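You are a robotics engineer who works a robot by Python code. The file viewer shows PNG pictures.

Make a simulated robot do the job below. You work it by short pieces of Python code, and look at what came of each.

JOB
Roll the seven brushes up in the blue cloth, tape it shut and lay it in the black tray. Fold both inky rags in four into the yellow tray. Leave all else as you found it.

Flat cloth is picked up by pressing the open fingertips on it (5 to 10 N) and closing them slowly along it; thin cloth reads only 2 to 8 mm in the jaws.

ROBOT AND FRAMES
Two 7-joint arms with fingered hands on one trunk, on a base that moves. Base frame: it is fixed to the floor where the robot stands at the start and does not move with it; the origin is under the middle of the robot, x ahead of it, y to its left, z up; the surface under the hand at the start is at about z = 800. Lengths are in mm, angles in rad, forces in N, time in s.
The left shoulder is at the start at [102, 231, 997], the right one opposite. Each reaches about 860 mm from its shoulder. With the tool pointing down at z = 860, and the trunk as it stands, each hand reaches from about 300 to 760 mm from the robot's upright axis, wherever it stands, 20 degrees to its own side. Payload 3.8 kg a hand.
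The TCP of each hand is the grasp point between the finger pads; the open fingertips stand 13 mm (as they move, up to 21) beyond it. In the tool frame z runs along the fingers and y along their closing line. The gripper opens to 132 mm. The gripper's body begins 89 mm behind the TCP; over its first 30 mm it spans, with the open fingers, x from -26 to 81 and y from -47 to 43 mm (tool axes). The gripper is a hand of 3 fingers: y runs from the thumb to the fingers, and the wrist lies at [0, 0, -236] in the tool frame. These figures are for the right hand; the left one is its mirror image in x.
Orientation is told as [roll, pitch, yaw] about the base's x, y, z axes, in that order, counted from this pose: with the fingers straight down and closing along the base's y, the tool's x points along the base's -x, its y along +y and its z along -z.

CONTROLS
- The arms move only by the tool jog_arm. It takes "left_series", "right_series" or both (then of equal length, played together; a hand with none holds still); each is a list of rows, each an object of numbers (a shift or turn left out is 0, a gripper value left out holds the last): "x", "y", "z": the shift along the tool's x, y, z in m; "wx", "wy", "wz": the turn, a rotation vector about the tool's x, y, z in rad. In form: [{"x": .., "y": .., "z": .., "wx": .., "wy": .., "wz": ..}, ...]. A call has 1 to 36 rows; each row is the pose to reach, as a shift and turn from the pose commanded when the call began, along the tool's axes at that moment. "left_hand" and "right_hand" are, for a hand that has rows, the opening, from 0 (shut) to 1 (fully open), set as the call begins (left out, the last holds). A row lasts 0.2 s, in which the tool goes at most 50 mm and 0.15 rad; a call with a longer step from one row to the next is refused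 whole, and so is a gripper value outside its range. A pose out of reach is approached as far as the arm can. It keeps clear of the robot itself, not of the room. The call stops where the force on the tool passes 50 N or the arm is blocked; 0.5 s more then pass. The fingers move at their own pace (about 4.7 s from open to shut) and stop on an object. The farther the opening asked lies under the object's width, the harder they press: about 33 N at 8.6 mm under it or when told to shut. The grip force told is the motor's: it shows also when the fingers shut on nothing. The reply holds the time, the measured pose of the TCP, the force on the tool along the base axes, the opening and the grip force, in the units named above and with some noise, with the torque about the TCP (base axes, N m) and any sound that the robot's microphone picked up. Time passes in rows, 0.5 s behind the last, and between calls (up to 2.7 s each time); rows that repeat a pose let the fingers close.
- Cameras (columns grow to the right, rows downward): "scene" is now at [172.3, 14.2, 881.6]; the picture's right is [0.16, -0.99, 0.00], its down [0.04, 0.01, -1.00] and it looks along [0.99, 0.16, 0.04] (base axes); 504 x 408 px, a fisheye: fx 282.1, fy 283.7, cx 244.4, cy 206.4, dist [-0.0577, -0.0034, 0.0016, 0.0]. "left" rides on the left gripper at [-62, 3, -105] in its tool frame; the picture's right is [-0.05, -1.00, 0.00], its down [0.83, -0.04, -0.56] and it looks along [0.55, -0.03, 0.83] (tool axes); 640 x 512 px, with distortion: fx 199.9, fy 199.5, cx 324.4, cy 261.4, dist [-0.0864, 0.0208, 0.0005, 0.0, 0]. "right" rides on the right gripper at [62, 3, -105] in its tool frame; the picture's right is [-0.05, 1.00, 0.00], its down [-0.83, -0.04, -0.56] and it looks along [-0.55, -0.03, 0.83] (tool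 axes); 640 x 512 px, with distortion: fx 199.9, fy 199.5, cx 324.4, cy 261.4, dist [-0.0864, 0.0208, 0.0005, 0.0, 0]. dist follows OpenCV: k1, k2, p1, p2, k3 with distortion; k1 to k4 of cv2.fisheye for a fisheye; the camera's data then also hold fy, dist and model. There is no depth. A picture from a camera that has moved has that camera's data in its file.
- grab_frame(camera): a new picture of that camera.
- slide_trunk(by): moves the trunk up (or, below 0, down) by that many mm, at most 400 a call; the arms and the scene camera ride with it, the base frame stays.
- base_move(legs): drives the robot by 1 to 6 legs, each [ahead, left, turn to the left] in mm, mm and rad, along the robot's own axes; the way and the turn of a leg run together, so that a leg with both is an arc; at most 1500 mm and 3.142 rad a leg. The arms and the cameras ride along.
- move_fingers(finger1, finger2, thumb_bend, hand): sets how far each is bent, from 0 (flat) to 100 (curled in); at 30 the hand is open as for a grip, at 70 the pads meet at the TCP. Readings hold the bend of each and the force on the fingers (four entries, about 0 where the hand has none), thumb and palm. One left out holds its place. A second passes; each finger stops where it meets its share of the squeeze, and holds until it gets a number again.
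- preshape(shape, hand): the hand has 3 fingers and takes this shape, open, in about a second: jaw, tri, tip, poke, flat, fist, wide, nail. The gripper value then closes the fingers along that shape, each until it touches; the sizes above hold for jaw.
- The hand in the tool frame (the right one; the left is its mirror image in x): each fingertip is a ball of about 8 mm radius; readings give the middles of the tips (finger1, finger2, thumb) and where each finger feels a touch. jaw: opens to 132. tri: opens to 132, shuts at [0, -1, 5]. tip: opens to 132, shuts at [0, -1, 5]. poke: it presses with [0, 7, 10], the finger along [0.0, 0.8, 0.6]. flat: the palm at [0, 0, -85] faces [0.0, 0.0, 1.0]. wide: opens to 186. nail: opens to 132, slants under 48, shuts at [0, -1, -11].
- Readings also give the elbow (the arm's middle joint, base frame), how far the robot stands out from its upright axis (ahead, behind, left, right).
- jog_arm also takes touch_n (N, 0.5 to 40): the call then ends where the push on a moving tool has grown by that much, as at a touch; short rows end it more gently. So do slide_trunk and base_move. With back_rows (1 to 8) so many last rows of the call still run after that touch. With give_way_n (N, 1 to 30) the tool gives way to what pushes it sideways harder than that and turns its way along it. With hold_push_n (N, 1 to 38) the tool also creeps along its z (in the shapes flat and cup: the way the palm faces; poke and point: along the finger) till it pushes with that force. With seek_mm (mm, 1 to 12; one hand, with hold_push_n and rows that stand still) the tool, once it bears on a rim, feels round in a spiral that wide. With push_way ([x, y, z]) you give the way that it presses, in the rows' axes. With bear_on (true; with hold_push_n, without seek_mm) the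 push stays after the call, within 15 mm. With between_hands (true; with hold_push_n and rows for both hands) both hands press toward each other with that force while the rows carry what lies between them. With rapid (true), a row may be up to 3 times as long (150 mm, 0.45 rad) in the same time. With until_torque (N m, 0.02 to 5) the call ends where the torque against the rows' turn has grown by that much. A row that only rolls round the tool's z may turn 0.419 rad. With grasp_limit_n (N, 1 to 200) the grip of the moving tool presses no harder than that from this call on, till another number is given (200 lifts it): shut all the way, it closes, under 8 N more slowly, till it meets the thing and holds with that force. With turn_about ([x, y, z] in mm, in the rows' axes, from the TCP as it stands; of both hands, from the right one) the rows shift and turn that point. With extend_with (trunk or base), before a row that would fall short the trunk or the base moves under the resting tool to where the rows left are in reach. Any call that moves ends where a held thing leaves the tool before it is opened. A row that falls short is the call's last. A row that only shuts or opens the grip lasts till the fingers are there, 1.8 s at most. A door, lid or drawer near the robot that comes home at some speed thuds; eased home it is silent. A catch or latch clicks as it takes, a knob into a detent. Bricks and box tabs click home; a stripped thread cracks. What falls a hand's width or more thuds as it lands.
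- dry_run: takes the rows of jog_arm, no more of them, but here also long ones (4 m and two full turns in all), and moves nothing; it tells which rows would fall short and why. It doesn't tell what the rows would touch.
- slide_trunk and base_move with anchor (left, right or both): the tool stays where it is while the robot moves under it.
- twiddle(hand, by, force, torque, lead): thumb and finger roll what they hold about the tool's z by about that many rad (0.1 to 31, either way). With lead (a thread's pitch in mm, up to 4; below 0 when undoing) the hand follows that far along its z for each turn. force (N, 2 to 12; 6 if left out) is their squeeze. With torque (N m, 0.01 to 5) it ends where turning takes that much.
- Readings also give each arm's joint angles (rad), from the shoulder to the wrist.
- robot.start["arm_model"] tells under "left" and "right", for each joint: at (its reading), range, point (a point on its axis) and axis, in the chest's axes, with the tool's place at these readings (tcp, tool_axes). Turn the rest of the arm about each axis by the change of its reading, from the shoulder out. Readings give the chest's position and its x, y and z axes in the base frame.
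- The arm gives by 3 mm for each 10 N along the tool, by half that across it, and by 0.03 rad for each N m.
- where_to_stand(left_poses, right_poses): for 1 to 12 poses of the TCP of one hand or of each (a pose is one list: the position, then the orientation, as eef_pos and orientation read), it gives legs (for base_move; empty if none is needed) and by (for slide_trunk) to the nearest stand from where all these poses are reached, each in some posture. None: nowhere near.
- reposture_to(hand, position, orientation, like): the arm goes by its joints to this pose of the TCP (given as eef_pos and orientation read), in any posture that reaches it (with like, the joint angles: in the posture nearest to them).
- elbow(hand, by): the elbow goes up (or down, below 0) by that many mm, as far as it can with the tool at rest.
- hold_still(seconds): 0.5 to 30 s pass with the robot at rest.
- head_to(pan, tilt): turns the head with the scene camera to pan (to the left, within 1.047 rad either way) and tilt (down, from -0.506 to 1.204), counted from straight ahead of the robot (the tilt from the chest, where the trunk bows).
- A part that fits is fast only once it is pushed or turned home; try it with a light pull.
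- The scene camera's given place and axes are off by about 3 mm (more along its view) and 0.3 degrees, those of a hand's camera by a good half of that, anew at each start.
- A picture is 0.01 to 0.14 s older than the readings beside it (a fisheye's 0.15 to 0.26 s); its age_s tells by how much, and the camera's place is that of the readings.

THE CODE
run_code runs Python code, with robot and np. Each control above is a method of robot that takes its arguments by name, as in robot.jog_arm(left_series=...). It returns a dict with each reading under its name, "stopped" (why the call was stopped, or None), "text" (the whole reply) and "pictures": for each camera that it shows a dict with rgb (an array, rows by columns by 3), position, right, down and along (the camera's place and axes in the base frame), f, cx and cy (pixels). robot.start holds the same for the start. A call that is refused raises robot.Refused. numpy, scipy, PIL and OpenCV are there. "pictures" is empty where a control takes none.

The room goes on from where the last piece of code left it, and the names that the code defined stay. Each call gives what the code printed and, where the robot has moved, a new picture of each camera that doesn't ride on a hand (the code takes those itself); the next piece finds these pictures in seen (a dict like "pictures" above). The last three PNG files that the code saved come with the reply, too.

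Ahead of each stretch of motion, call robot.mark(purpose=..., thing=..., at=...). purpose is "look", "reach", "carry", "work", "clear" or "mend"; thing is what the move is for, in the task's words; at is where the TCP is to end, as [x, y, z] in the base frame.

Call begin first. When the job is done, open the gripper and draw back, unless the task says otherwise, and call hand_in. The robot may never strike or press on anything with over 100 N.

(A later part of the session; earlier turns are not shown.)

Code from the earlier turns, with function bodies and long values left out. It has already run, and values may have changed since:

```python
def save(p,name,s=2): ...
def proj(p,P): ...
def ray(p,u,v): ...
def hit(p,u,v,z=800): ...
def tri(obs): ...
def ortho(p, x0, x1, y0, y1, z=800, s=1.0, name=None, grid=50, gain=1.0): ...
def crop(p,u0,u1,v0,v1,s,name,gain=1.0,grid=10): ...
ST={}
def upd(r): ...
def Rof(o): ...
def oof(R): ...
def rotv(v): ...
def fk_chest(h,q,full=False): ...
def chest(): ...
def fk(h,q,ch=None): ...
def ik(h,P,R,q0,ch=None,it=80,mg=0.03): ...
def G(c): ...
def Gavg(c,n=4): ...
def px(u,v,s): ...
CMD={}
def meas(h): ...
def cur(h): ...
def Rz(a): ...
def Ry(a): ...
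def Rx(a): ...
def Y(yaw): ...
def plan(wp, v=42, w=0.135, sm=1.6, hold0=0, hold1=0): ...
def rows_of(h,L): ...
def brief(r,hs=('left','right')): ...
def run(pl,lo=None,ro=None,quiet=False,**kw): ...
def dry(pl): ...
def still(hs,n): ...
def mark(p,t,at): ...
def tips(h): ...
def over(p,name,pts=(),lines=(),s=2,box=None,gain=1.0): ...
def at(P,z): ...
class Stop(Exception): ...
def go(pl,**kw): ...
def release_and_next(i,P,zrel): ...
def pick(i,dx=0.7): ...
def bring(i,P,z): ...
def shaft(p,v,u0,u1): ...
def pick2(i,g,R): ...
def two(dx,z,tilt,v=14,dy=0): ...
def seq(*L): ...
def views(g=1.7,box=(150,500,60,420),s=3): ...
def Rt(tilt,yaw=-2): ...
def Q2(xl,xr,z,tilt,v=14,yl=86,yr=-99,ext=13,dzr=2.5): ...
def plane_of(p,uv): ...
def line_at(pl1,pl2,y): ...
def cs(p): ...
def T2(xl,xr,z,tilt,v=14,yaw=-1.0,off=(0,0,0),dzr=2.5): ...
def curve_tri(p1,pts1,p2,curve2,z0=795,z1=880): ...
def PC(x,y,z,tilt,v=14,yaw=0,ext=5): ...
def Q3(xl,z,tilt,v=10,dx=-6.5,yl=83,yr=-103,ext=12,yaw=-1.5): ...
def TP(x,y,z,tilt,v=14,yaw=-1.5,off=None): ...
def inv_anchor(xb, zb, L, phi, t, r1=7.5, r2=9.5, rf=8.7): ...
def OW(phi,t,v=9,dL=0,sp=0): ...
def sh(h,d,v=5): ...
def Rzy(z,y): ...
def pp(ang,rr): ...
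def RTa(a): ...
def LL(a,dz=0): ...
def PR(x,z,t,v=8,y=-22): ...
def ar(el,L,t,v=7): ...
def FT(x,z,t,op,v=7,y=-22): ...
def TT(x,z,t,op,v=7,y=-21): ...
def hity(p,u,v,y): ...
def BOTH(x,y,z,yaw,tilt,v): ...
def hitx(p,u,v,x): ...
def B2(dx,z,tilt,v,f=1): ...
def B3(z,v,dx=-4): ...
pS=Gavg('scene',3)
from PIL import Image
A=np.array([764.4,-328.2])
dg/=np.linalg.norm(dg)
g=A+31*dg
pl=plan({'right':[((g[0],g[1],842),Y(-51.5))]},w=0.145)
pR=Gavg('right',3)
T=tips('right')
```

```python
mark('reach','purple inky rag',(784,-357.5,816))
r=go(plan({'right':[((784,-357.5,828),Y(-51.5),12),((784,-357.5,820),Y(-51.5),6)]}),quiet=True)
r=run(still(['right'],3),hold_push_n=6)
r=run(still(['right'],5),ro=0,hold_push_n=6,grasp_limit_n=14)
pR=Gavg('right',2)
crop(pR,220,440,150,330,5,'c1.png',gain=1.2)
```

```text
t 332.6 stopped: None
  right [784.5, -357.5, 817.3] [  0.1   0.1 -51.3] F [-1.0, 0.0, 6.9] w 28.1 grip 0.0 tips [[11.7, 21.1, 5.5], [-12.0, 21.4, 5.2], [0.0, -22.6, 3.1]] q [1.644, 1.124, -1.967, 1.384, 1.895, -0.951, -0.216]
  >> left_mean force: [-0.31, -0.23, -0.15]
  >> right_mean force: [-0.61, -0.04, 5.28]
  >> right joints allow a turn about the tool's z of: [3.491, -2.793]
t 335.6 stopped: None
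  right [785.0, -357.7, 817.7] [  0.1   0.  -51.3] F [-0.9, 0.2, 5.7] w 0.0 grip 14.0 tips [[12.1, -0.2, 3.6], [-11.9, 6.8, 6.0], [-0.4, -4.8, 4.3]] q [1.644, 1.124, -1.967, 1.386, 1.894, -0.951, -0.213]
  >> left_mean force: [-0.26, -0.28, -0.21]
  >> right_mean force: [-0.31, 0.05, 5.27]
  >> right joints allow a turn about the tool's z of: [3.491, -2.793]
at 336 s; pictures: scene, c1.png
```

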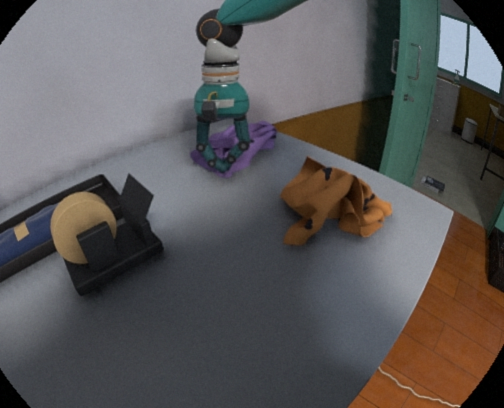

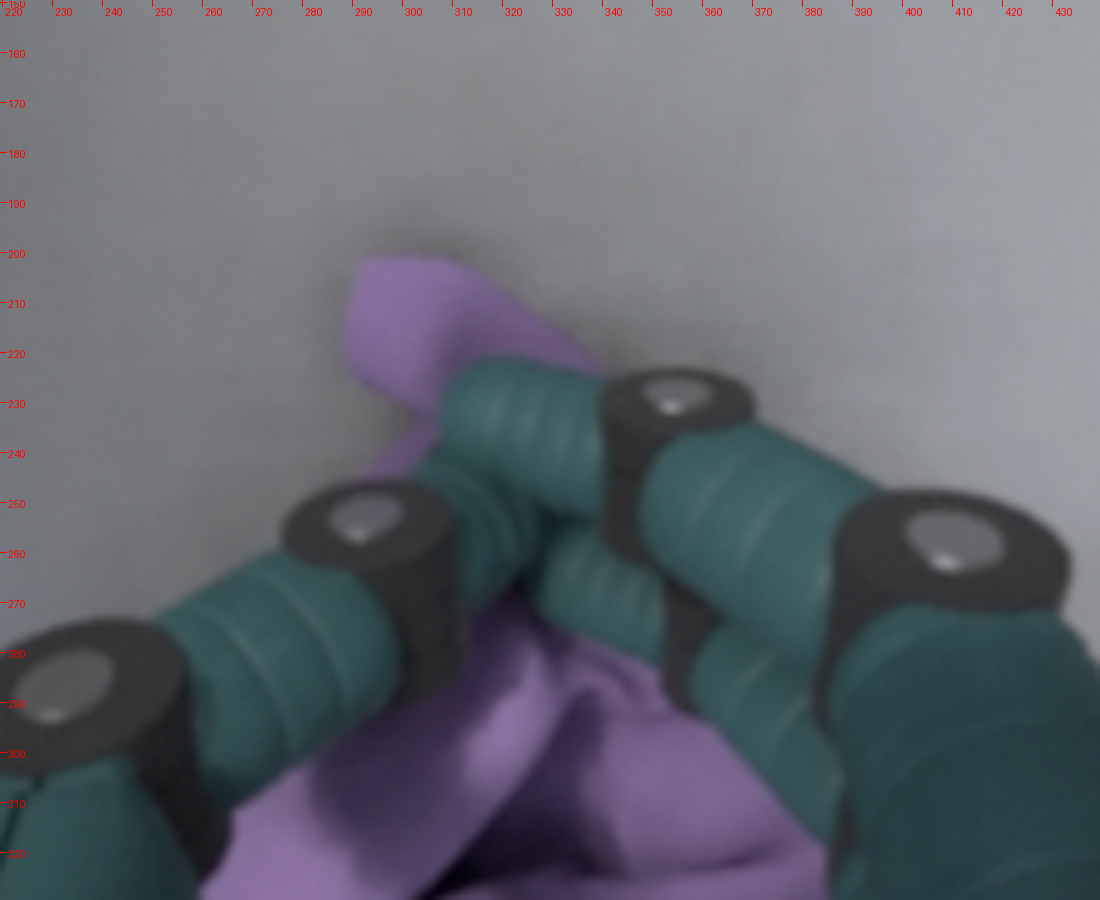

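```python
mark('carry','purple inky rag',(790,-368,860))
r=go(plan({'right':[((785,-358,830),Y(-51.5),6),((790,-368,862),Y(-51.5),12)]}))
pR=Gavg('right',2); pS=Gavg('scene',2)
crop(pR,200,460,150,400,4,'c1.png',gain=1.2)
crop(pS,170,300,90,190,8,'c2.png',gain=1.3)
```

```text
t 337.3 stopped: None
  right [789.3, -368.2, 859.3] [  0.    0.2 -51.3] F [-0.1, -0.1, -0.1] w 0.0 grip 13.5 tips [[12.1, -0.2, 3.6], [-11.9, 6.8, 6.0], [-0.4, -4.8, 4.3]] q [1.698, 1.182, -1.932, 1.396, 1.911, -1.044, -0.248]
  >> right joints allow a turn about the tool's z of: [3.491, -2.793]
at 337 s; pictures: scene, c1.png, c2.png
```

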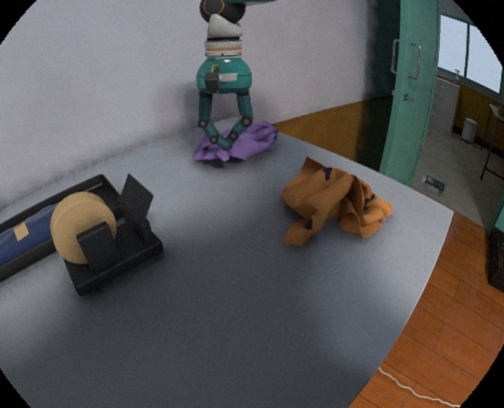

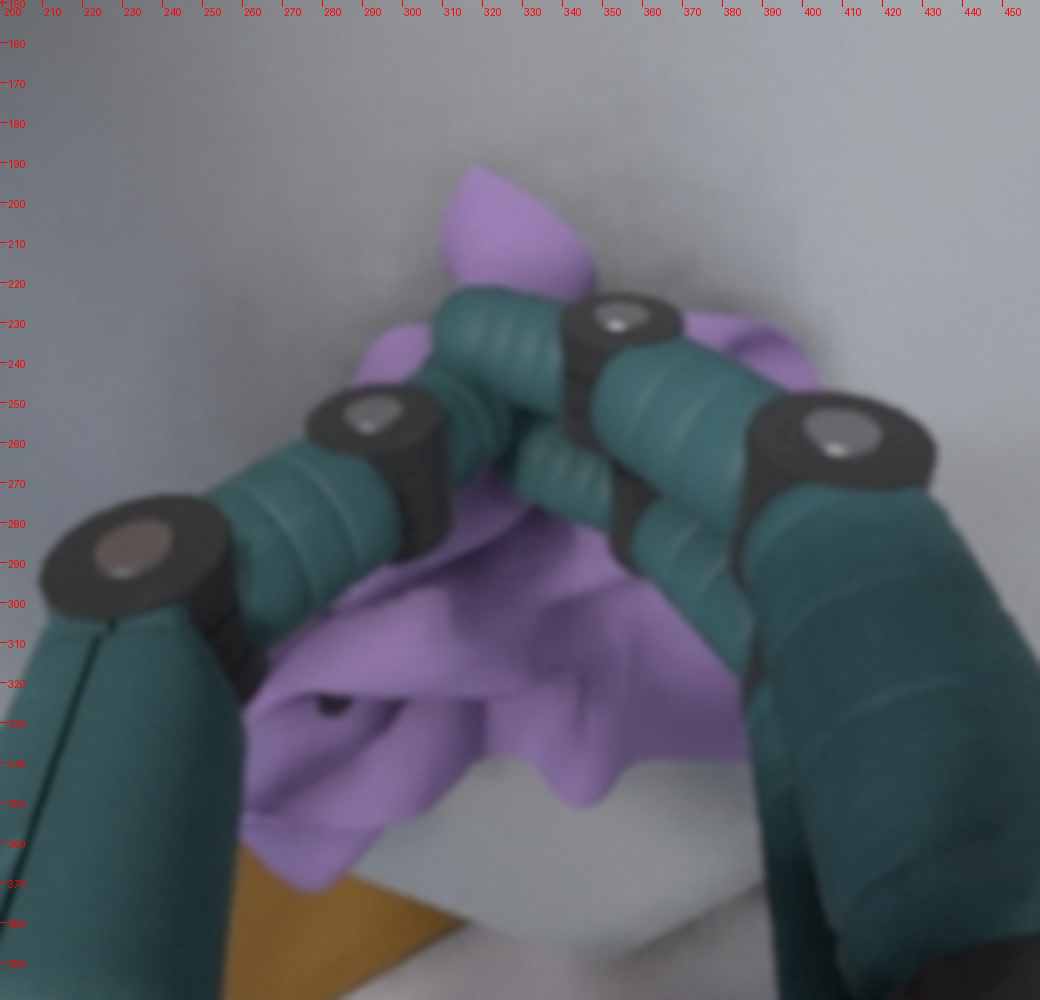

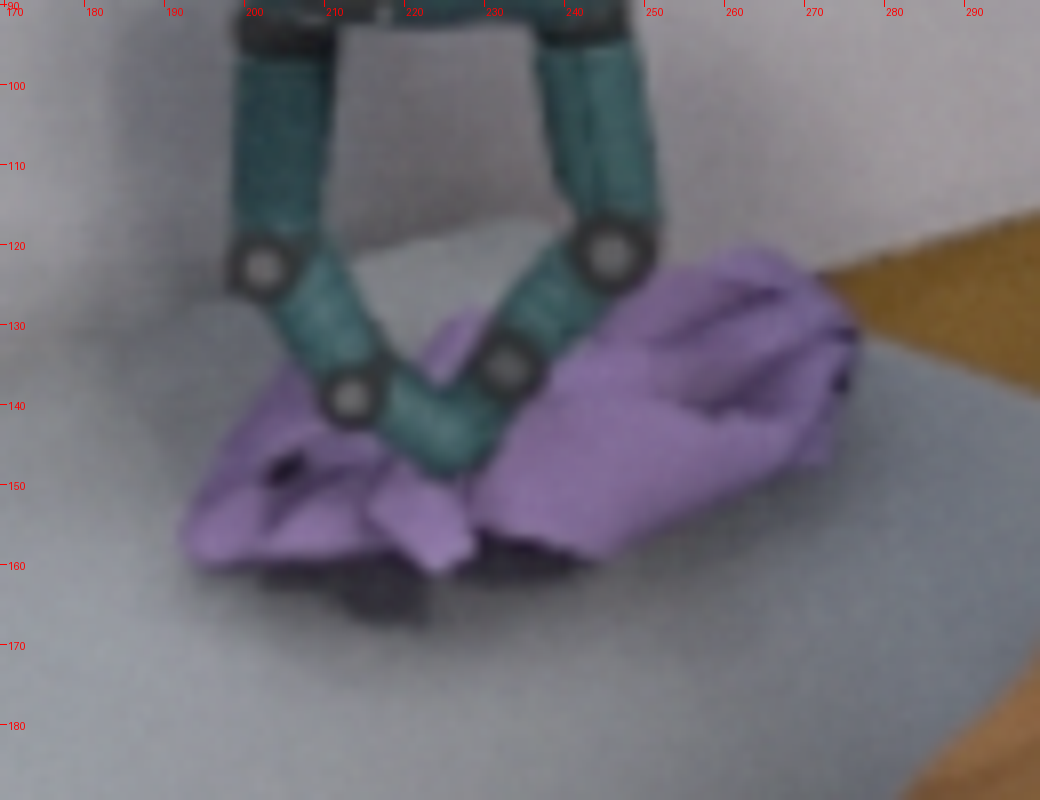

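```python
pl=plan({'right':[((808,-400,940),Y(-50),22),((790,-385,1080),Y(-40),28),((745,-320,1190),Y(-25),28)]})
r=dry(pl)
print(robot.start['arm_model']['right'] if False else [j['range'] for j in robot.start['arm_model']['right']['joints']] if 'joints' in robot.start['arm_model']['right'] else robot.start['arm_model']['right'])
```

```text
dry 16 rows: every row is in reach
right fingertips at the last pose, as now bent (base frame): [[734.0, -317.0, 1184.0], [759.0, -320.0, 1181.0], [743.0, -325.0, 1183.0]]
{'at': [2.79549, 1.16187, -1.40813, 1.49749, 2.1766, -2.00852, -0.49847], 'range': [[-1.15192, 2.96706], [-0.40143, 2.56563], [-2.56563, 2.56563], [0.03491, 2.51327], [-2.86234, 2.86234], [-2.00713, 2.00713], [-3.00197, 3.00197]], 'point': [[20.0, -173.9, 0.0], [26.9, -231.2, 37.8], [48.3, -283.8, 116.1], [101.1, -381.9, 314.6], [118.7, -323.9, 393.9], [142.5, -162.8, 514.0], [173.4, -162.8, 468.5]], 'axis': [[0.0, -0.9553, 0.2955], [0.9407, -0.1003, -0.3241], [0.2209, -0.5442, 0.8094], [-0.97, -0.0359, 0.2405], [0.1177, 0.7961, 0.5936], [0.7273, -0.4762, 0.4943], [0.5625, 0.0008, -0.8268]], 'slides': [False, False, False, False, False, False, False], 'tcp': [275.4, -162.6, 318.6], 'tool_axes': [[-0.8268, -0.0021, -0.5625], [-0.0022, 1.0, -0.0005], [0.5625, 0.0008, -0.8268]]}
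at 337 s; pictures: scene
```

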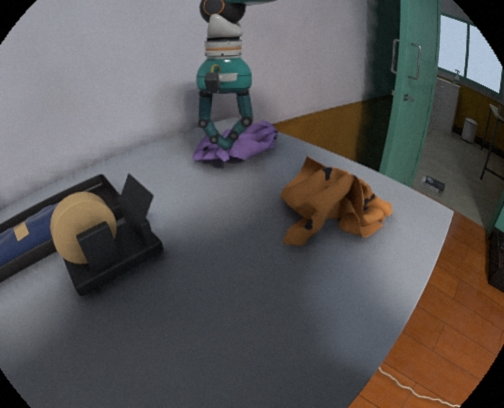

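```python
mark('carry','purple inky rag',(745,-320,1190))
r=go(pl)
pR=Gavg('right',2); pS=Gavg('scene',2)
Image.fromarray(pR['rgb']).resize((1280,1024)).save('r.png')
Image.fromarray(pS['rgb']).resize((1008,816)).save('s.png')
```

```text
t 341.0 stopped: None
  right [745.4, -321.2, 1187.3] [  0.1   0.1 -25.2] F [-0.3, 0.0, -0.3] w 0.0 grip 13.8 tips [[12.1, -0.2, 3.6], [-11.9, 6.8, 6.0], [0.1, -4.2, 4.5]] q [2.234, 1.325, -1.726, 1.438, 2.065, -1.737, -0.593]
  >> right joints allow a turn about the tool's z of: [3.84, -2.443]
at 342 s; pictures: scene, r.png, s.png
```

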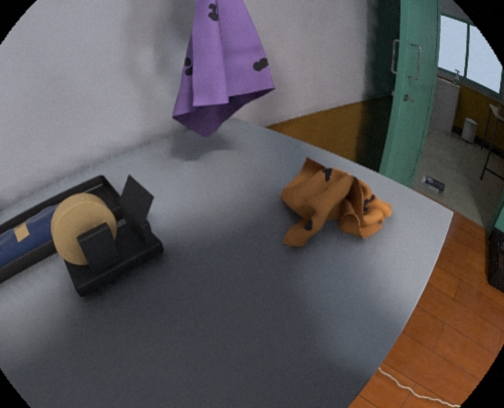

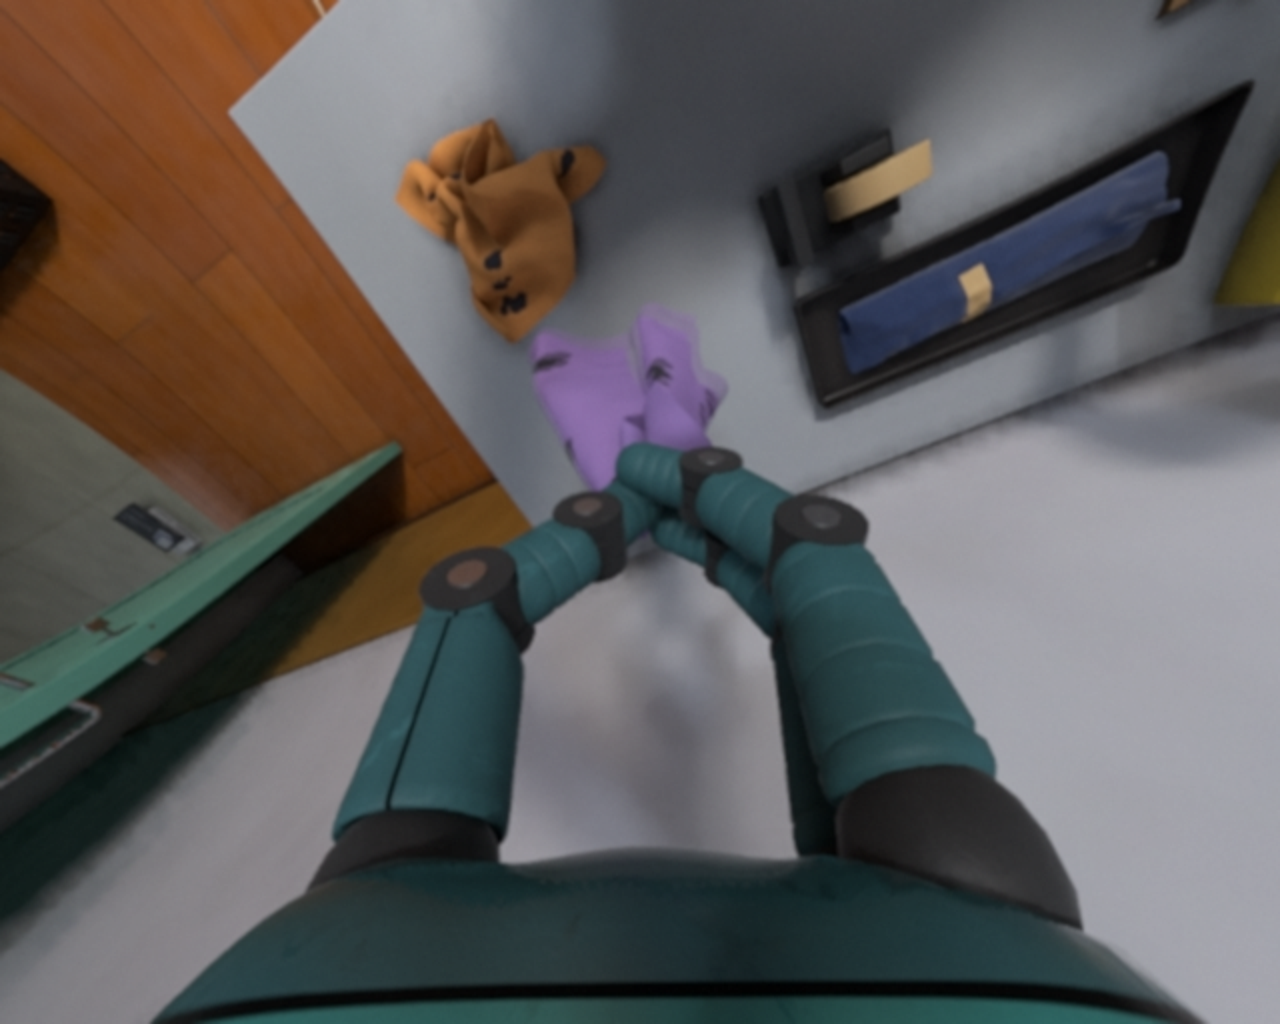

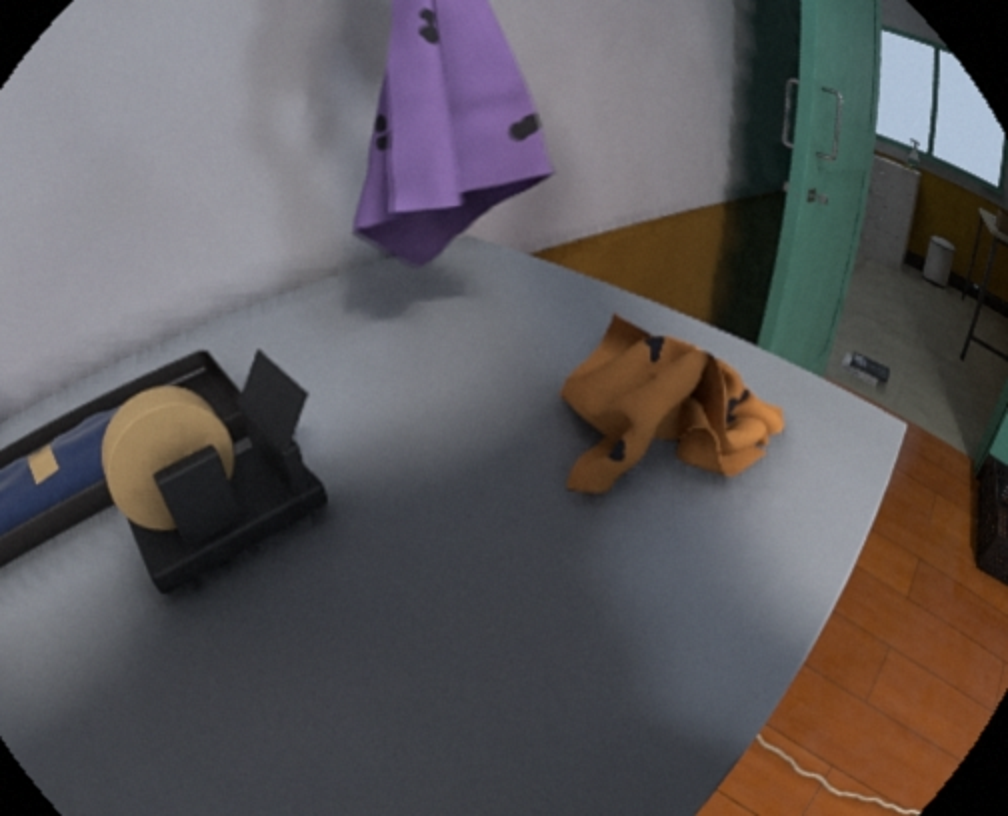

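```python
pR=Gavg('right',3); pS=Gavg('scene',3); pL=Gavg('left',3)
crop(pR,250,390,130,270,7,'c1.png',gain=1.2)
crop(pS,150,300,0,170,6,'c2.png',gain=1.3)
Image.fromarray(pL['rgb']).resize((1280,1024)).save('l.png')
```

```text
at 344 s; pictures: c1.png, c2.png, l.png
```

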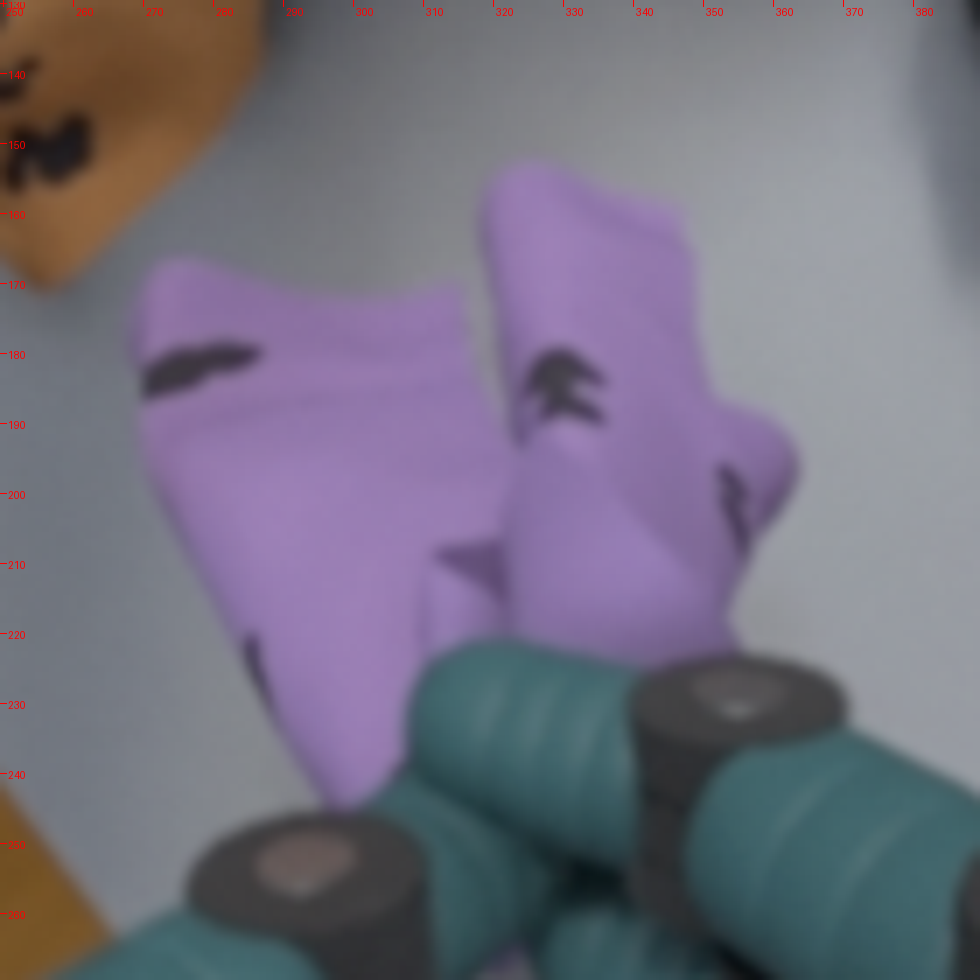

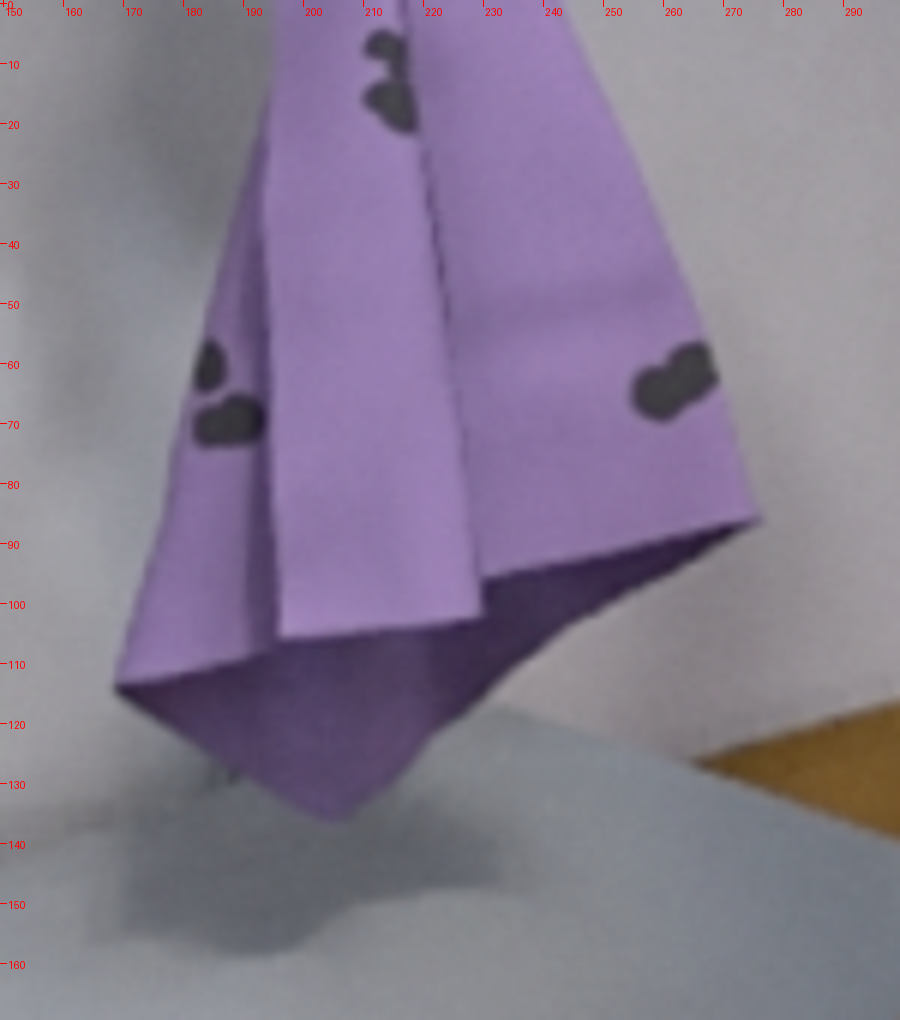

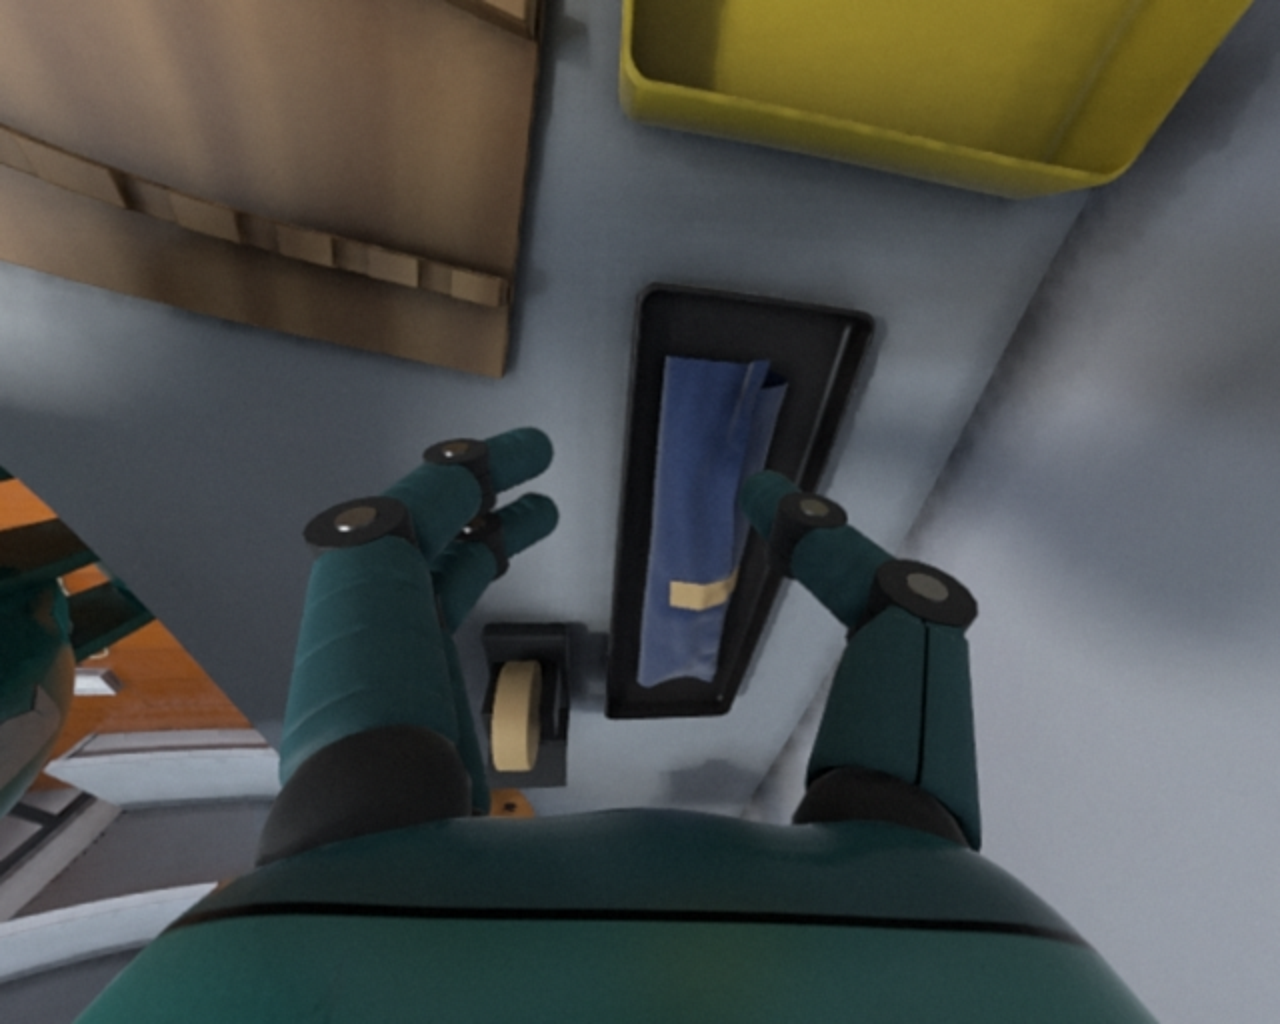

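```python
S=cs(pS)
P0,R0=meas('right')
for nm,a,b in [('flapL',(196,105.5),(347,160)),('flapR',(230,102),(321,155)),('foldR',(276,86),(272,167)),('foldL',(168.5,114),(362,194)),('blot',(262,63),(277,182)),('blot2',(214,15),(329,184)),('blot3',(187,69),(354,202))]:
    q=tri([(S,*a),(pR,*b)]); print(nm,q, np.linalg.norm(q[0]-P0) if isinstance(q,tuple) else np.linalg.norm(q-P0))
```

```text
flapL (array([ 739.28266079, -279.13605961,  946.94953363]), array([1.9, 1.9])) 244.08019912186967
flapR (array([ 712.00588346, -313.12446363,  948.8301781 ]), array([3.9, 3.9])) 240.93201792576554
foldR (array([ 690.07945822, -385.05691129,  964.66249575]), array([2.9, 2.9])) 238.12922071383514
foldL (array([ 808.58195426, -277.14165928,  923.51632528]), array([0.5, 0.5])) 274.7997885388406
blot (array([ 711.12393574, -380.17207076,  998.26555851]), array([1.3, 1.3])) 200.9641106796969
blot2 (array([ 734.15680489, -310.78871916, 1072.61894995]), array([1.2, 1.2])) 115.7002482512269
blot3 (array([ 789.05572686, -298.84965951,  993.47286081]), array([4.7, 4.7])) 199.93578993294935
at 344 s; pictures: none, as the robot has not moved
```

```python
d=ray(S,205,136.5); ts=np.linspace(300,700,401); PP=S['position']+np.outer(ts,d); dd=np.linalg.norm(PP-P0,axis=1)
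print('C cand',PP[np.argmin(abs(dd[ts>430]-340))+131], dd.min(), PP[dd.argmin()])
mark('carry','purple inky rag',(667,-321,1187))
r=upd(robot.base_move(legs=[[-78,0,0]])); CMD.clear(); brief(r)
r=upd(robot.head_to(pan=-0.15,tilt=0.6))
print({k:ST[k] for k in ST if 'base' in k or 'chest' in k})
```

```text
C cand [ 821.01259271 -356.27344424  857.67598572] 279.3585243607679 [ 677.12452491 -246.16211055  927.01369652]
t 345.5 stopped: None
  left [722.6, 150.1, 933.8] [-5.1  0.1 89.8] F [-0.3, -0.4, -0.4] w 57.6 grip 0.0 tips [[-12.6, 37.2, 4.5], [11.6, 37.0, 6.0], [0.7, -37.6, 4.0]] q [2.03, 0.845, -2.033, 1.548, -1.182, 0.991, 0.916]
  right [668.2, -321.0, 1185.8] [  0.1   0.2 -25.3] F [-0.1, -0.1, 0.0] w 0.0 grip 14.0 tips [[12.1, -0.2, 3.6], [-11.9, 6.8, 6.0], [0.1, -4.2, 4.5]] q [2.232, 1.325, -1.726, 1.438, 2.066, -1.735, -0.592]
{'chest position': [181.0, 0.2, 1176.8], 'chest axes': [[0.9865, -0.002, -0.1636], [0.0021, 1.0, 0.0], [0.1636, -0.0003, 0.9865]]}
at 347 s; pictures: scene
```

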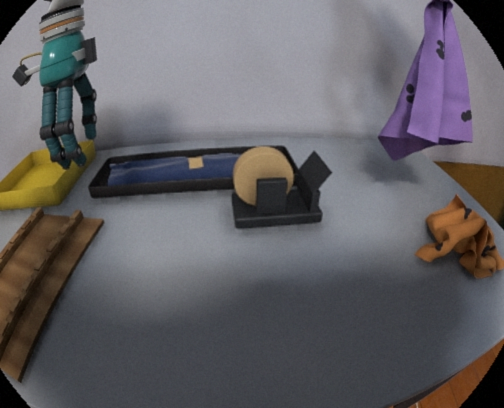

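```python
pS=Gavg('scene',4); pR=Gavg('right',3); S=cs(pS)
crop(pS,360,504,0,175,6,'c2.png',gain=1.3)
crop(pR,250,390,130,270,7,'c1.png',gain=1.2)
```

```text
at 351 s; pictures: c2.png, c1.png
```

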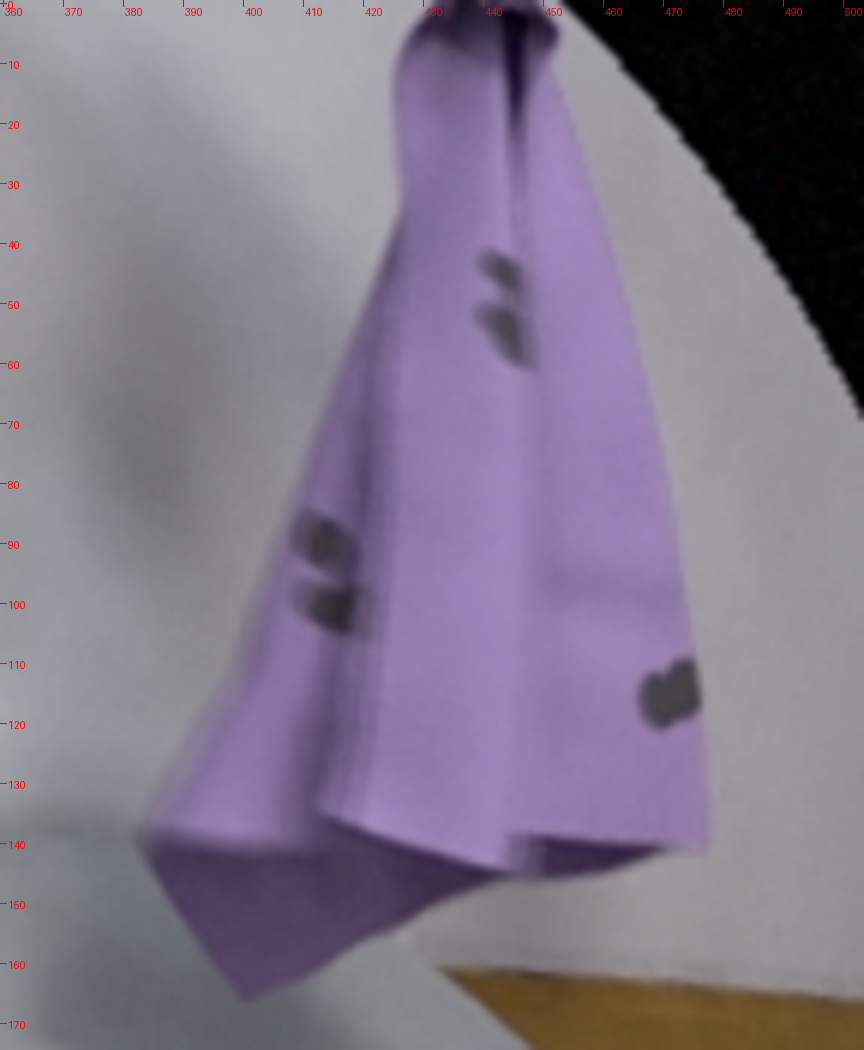

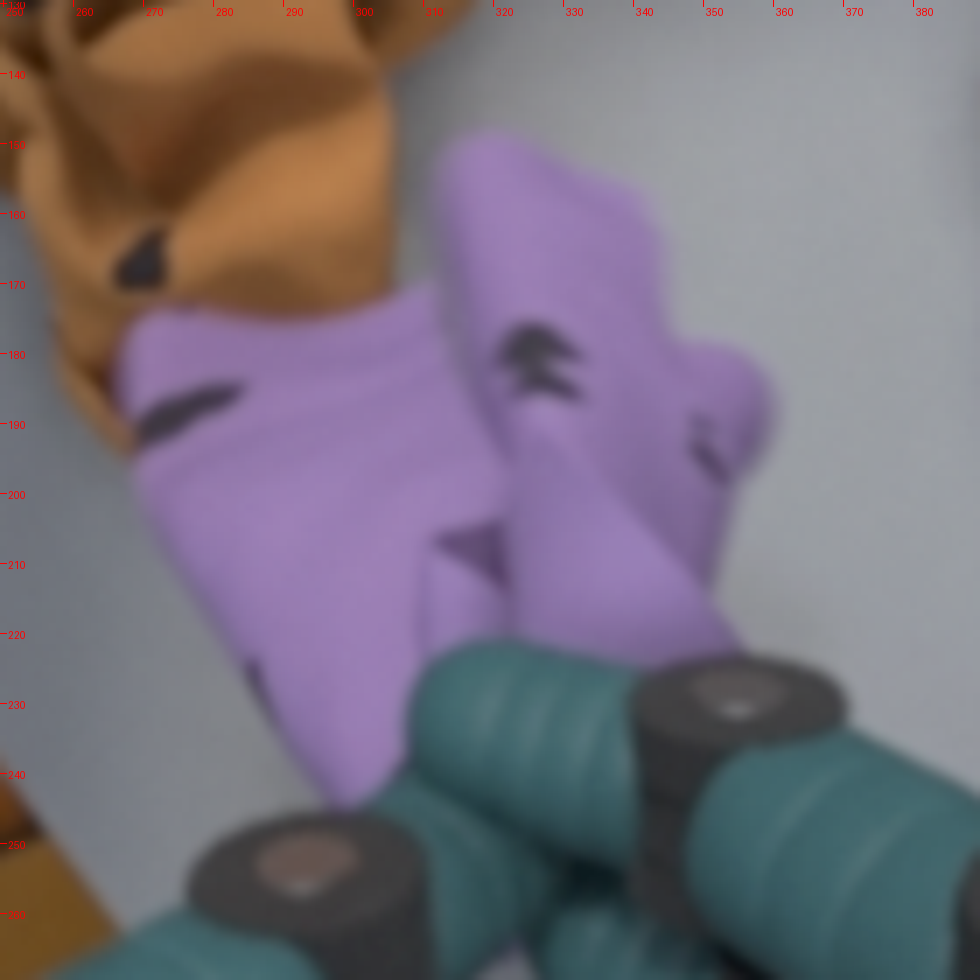

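```python
def RL(az,dn):
    # left hand pointing along azimuth az (deg), dn deg below level, thumb on the far side
    a=np.radians(az); d=np.radians(dn)
    z=np.array([np.cos(a)*np.cos(d),np.sin(a)*np.cos(d),-np.sin(d)]); y=np.array([np.sin(a),-np.cos(a),0.])
    return Rzy(z,y)
print(RL(-90,90).round(2), Y(90).round(2))
pl=plan({'right':[((632,-250,1215),Y(-5),24),((612,-115,1225),Y(25),24)],
         'left':[((650,110,975),RL(-85,55)),((552,5,1005),RL(-78,12))]})
r=dry(pl)
q,e1,e2,el=ik('left',*pl['left'][-1],ST['left_joint angles']); print(q.round(2),e1,e2,el)
```

```text
[[ 0. -1.  0.]
 [-1. -0. -0.]
 [ 0.  0. -1.]] [[-0. -1.  0.]
 [-1.  0.  0.]
 [ 0.  0. -1.]]
dry 12 rows: every row is in reach
left fingertips at the last pose, as now bent (base frame): [[516.0, -5.0, 992.0], [518.0, -11.0, 1015.0], [590.0, 9.0, 1004.0]]
right fingertips at the last pose, as now bent (base frame): [[602.0, -121.0, 1222.0], [620.0, -104.0, 1219.0], [614.0, -119.0, 1221.0]]
[ 0.99  1.23 -1.17  2.29 -0.84  0.08  0.45] 1.1368683772161603e-13 3.314614048772693e-16 [ 397.46853529  503.49105653 1117.02203968]
at 353 s; pictures: scene
```

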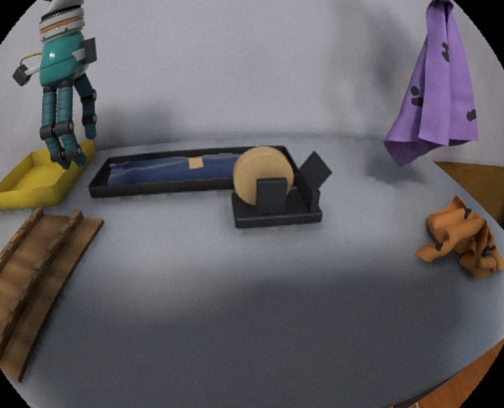

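```python
pl=plan({'right':[((632,-250,1215),Y(-5),28),((612,-115,1225),Y(25),28)],
         'left':[((650,110,975),RL(-85,55)),((552,5,1005),RL(-78,12))]},sm=4.7)
mark('reach','purple inky rag',(552,5,1005))
r=go(pl,lo=36)
pS=G('scene'); pR=G('right'); pL=G('left')
Image.fromarray(pL['rgb']).resize((1280,1024)).save('l.png')
Image.fromarray(pS['rgb']).resize((1008,816)).save('s.png')
crop(pR,250,390,130,270,7,'c1.png',gain=1.2)
```

```text
t 356.2 stopped: None
  right [611.8, -115.1, 1225.5] [ 0.   0.1 24.9] F [-0.1, 0.0, -0.1] w 0.0 grip 13.3 tips [[12.1, -0.2, 3.6], [-11.9, 6.8, 6.0], [0.1, -4.2, 4.5]] q [2.32, 1.002, -1.517, 1.555, 2.203, -1.737, -0.942]
  left [552.4, 4.9, 1004.7] [ -0.2  78.1 101.9] F [-0.9, 1.6, 1.4] w 37.6 grip 0.2 tips [[-12.5, 25.9, 6.4], [12.0, 26.4, 5.0], [-0.3, -27.8, 3.7]] q [1.009, 1.237, -1.194, 2.293, -0.681, 0.059, 0.29]
  >> left joints allow a turn about the tool's z of: [4.014, -4.712]
  >> right joints allow a turn about the tool's z of: [4.363, -2.094]
at 357 s; pictures: scene, l.png, s.png, c1.png
```

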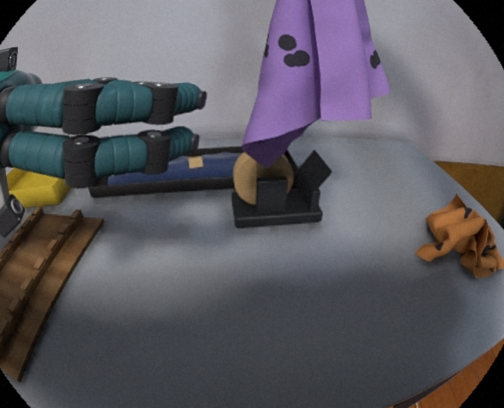

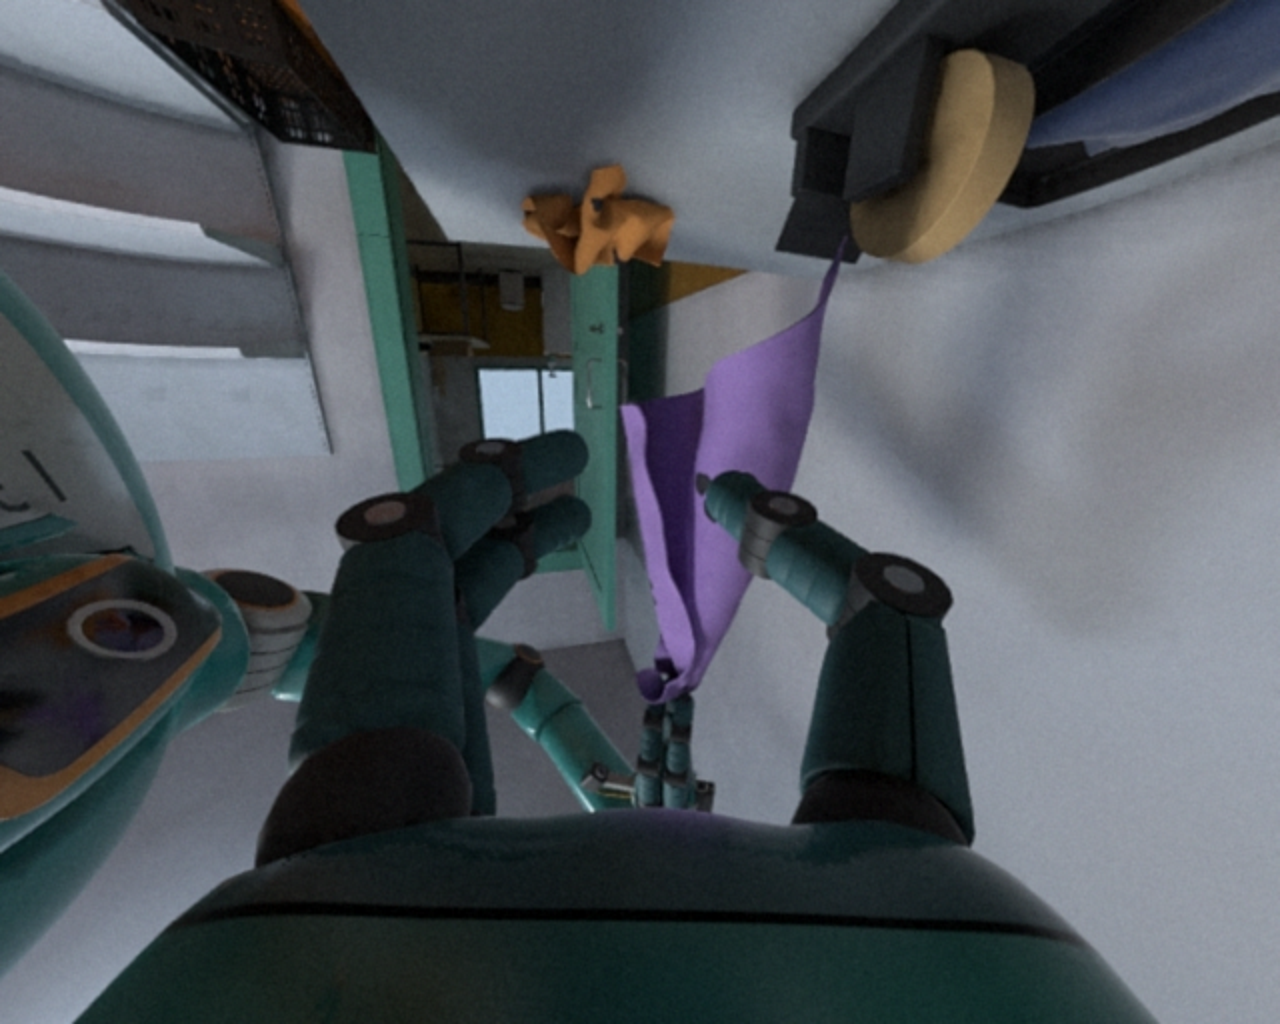

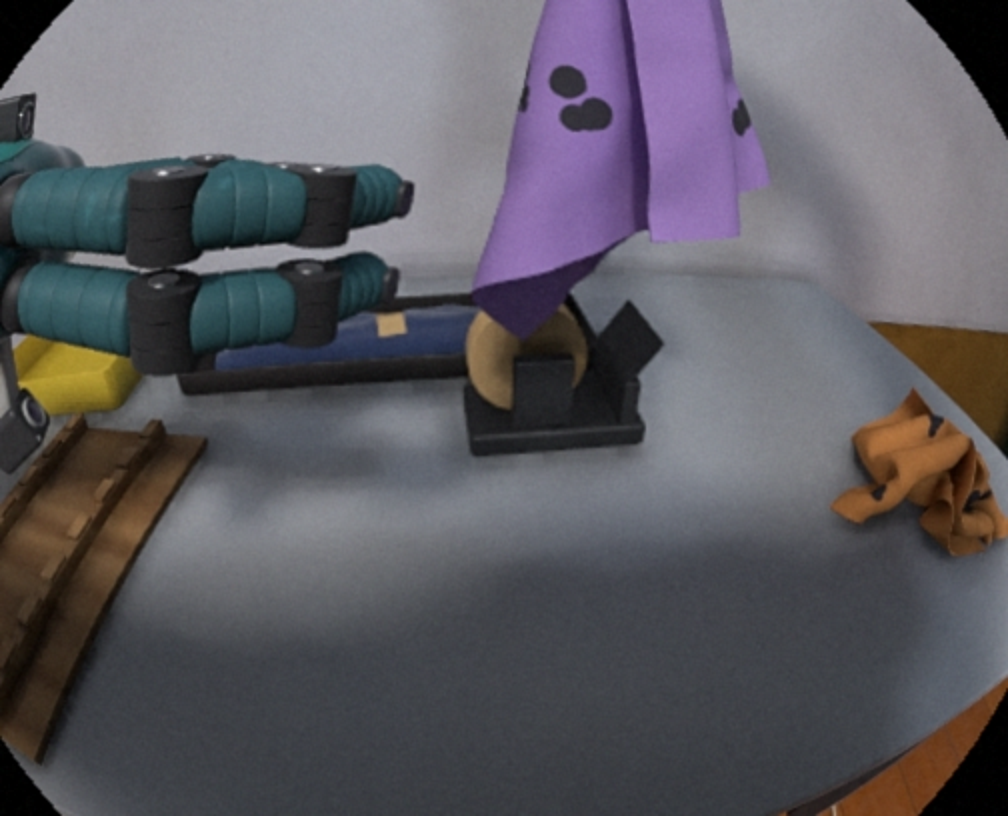

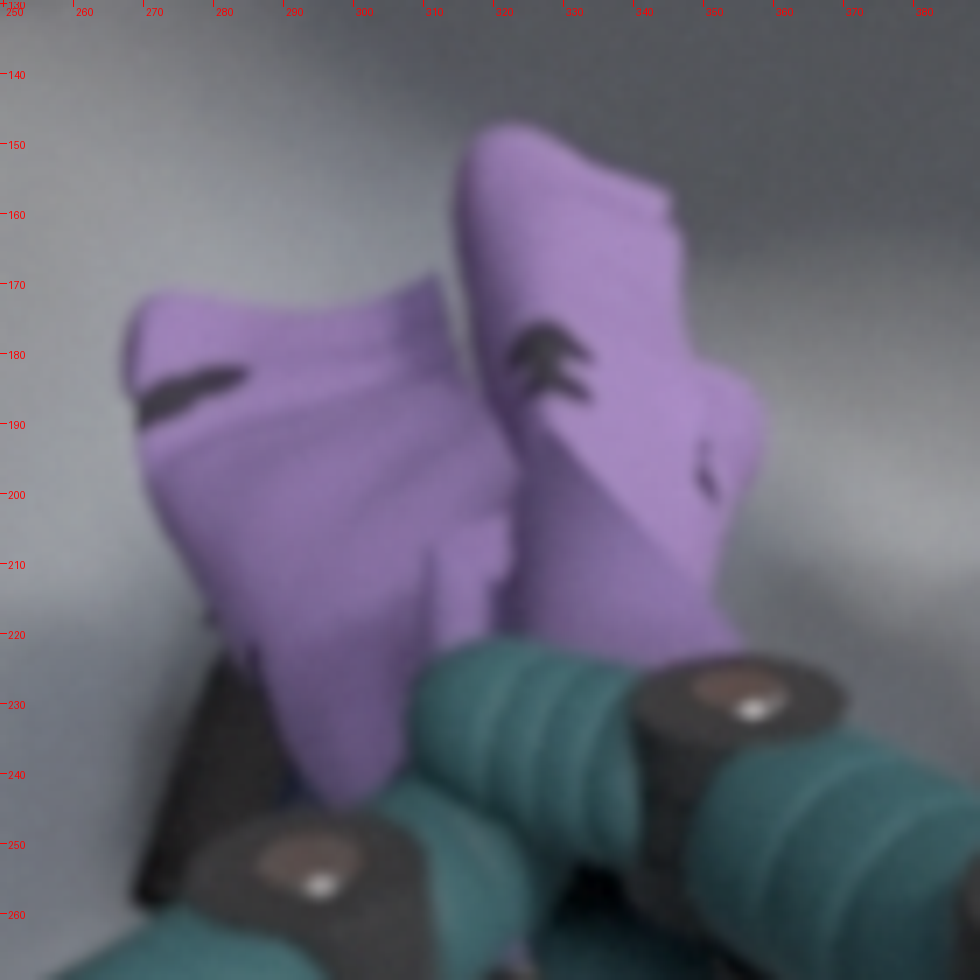

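```python
def purple(a):
    a=a.astype(float); return (a[...,2]>a[...,1]*1.2+3)&(a[...,0]>a[...,1]*1.12+2)
L=[]
for i in range(8):
    p=G('left'); m=purple(p['rgb'])[195:215,290:340]; ys,xs=np.nonzero(m); L.append((xs.min()+290, ys[xs<xs.min()+4].min()+195))
print(L)
pL=Gavg('left',2); pS=G('scene'); pR=Gavg('right',2); S=cs(pS)
crop(pL,280,400,160,360,5,'c1.png',gain=1.4)
crop(pS,230,400,0,180,5,'c2.png',gain=1.2)
crop(pR,250,390,130,270,7,'c3.png',gain=1.2)
```

```text
[(np.int64(311), np.int64(202)), (np.int64(310), np.int64(202)), (np.int64(311), np.int64(202)), (np.int64(310), np.int64(202)), (np.int64(311), np.int64(202)), (np.int64(311), np.int64(203)), (np.int64(311), np.int64(202)), (np.int64(311), np.int64(203))]
at 359 s; pictures: c1.png, c2.png, c3.png
```

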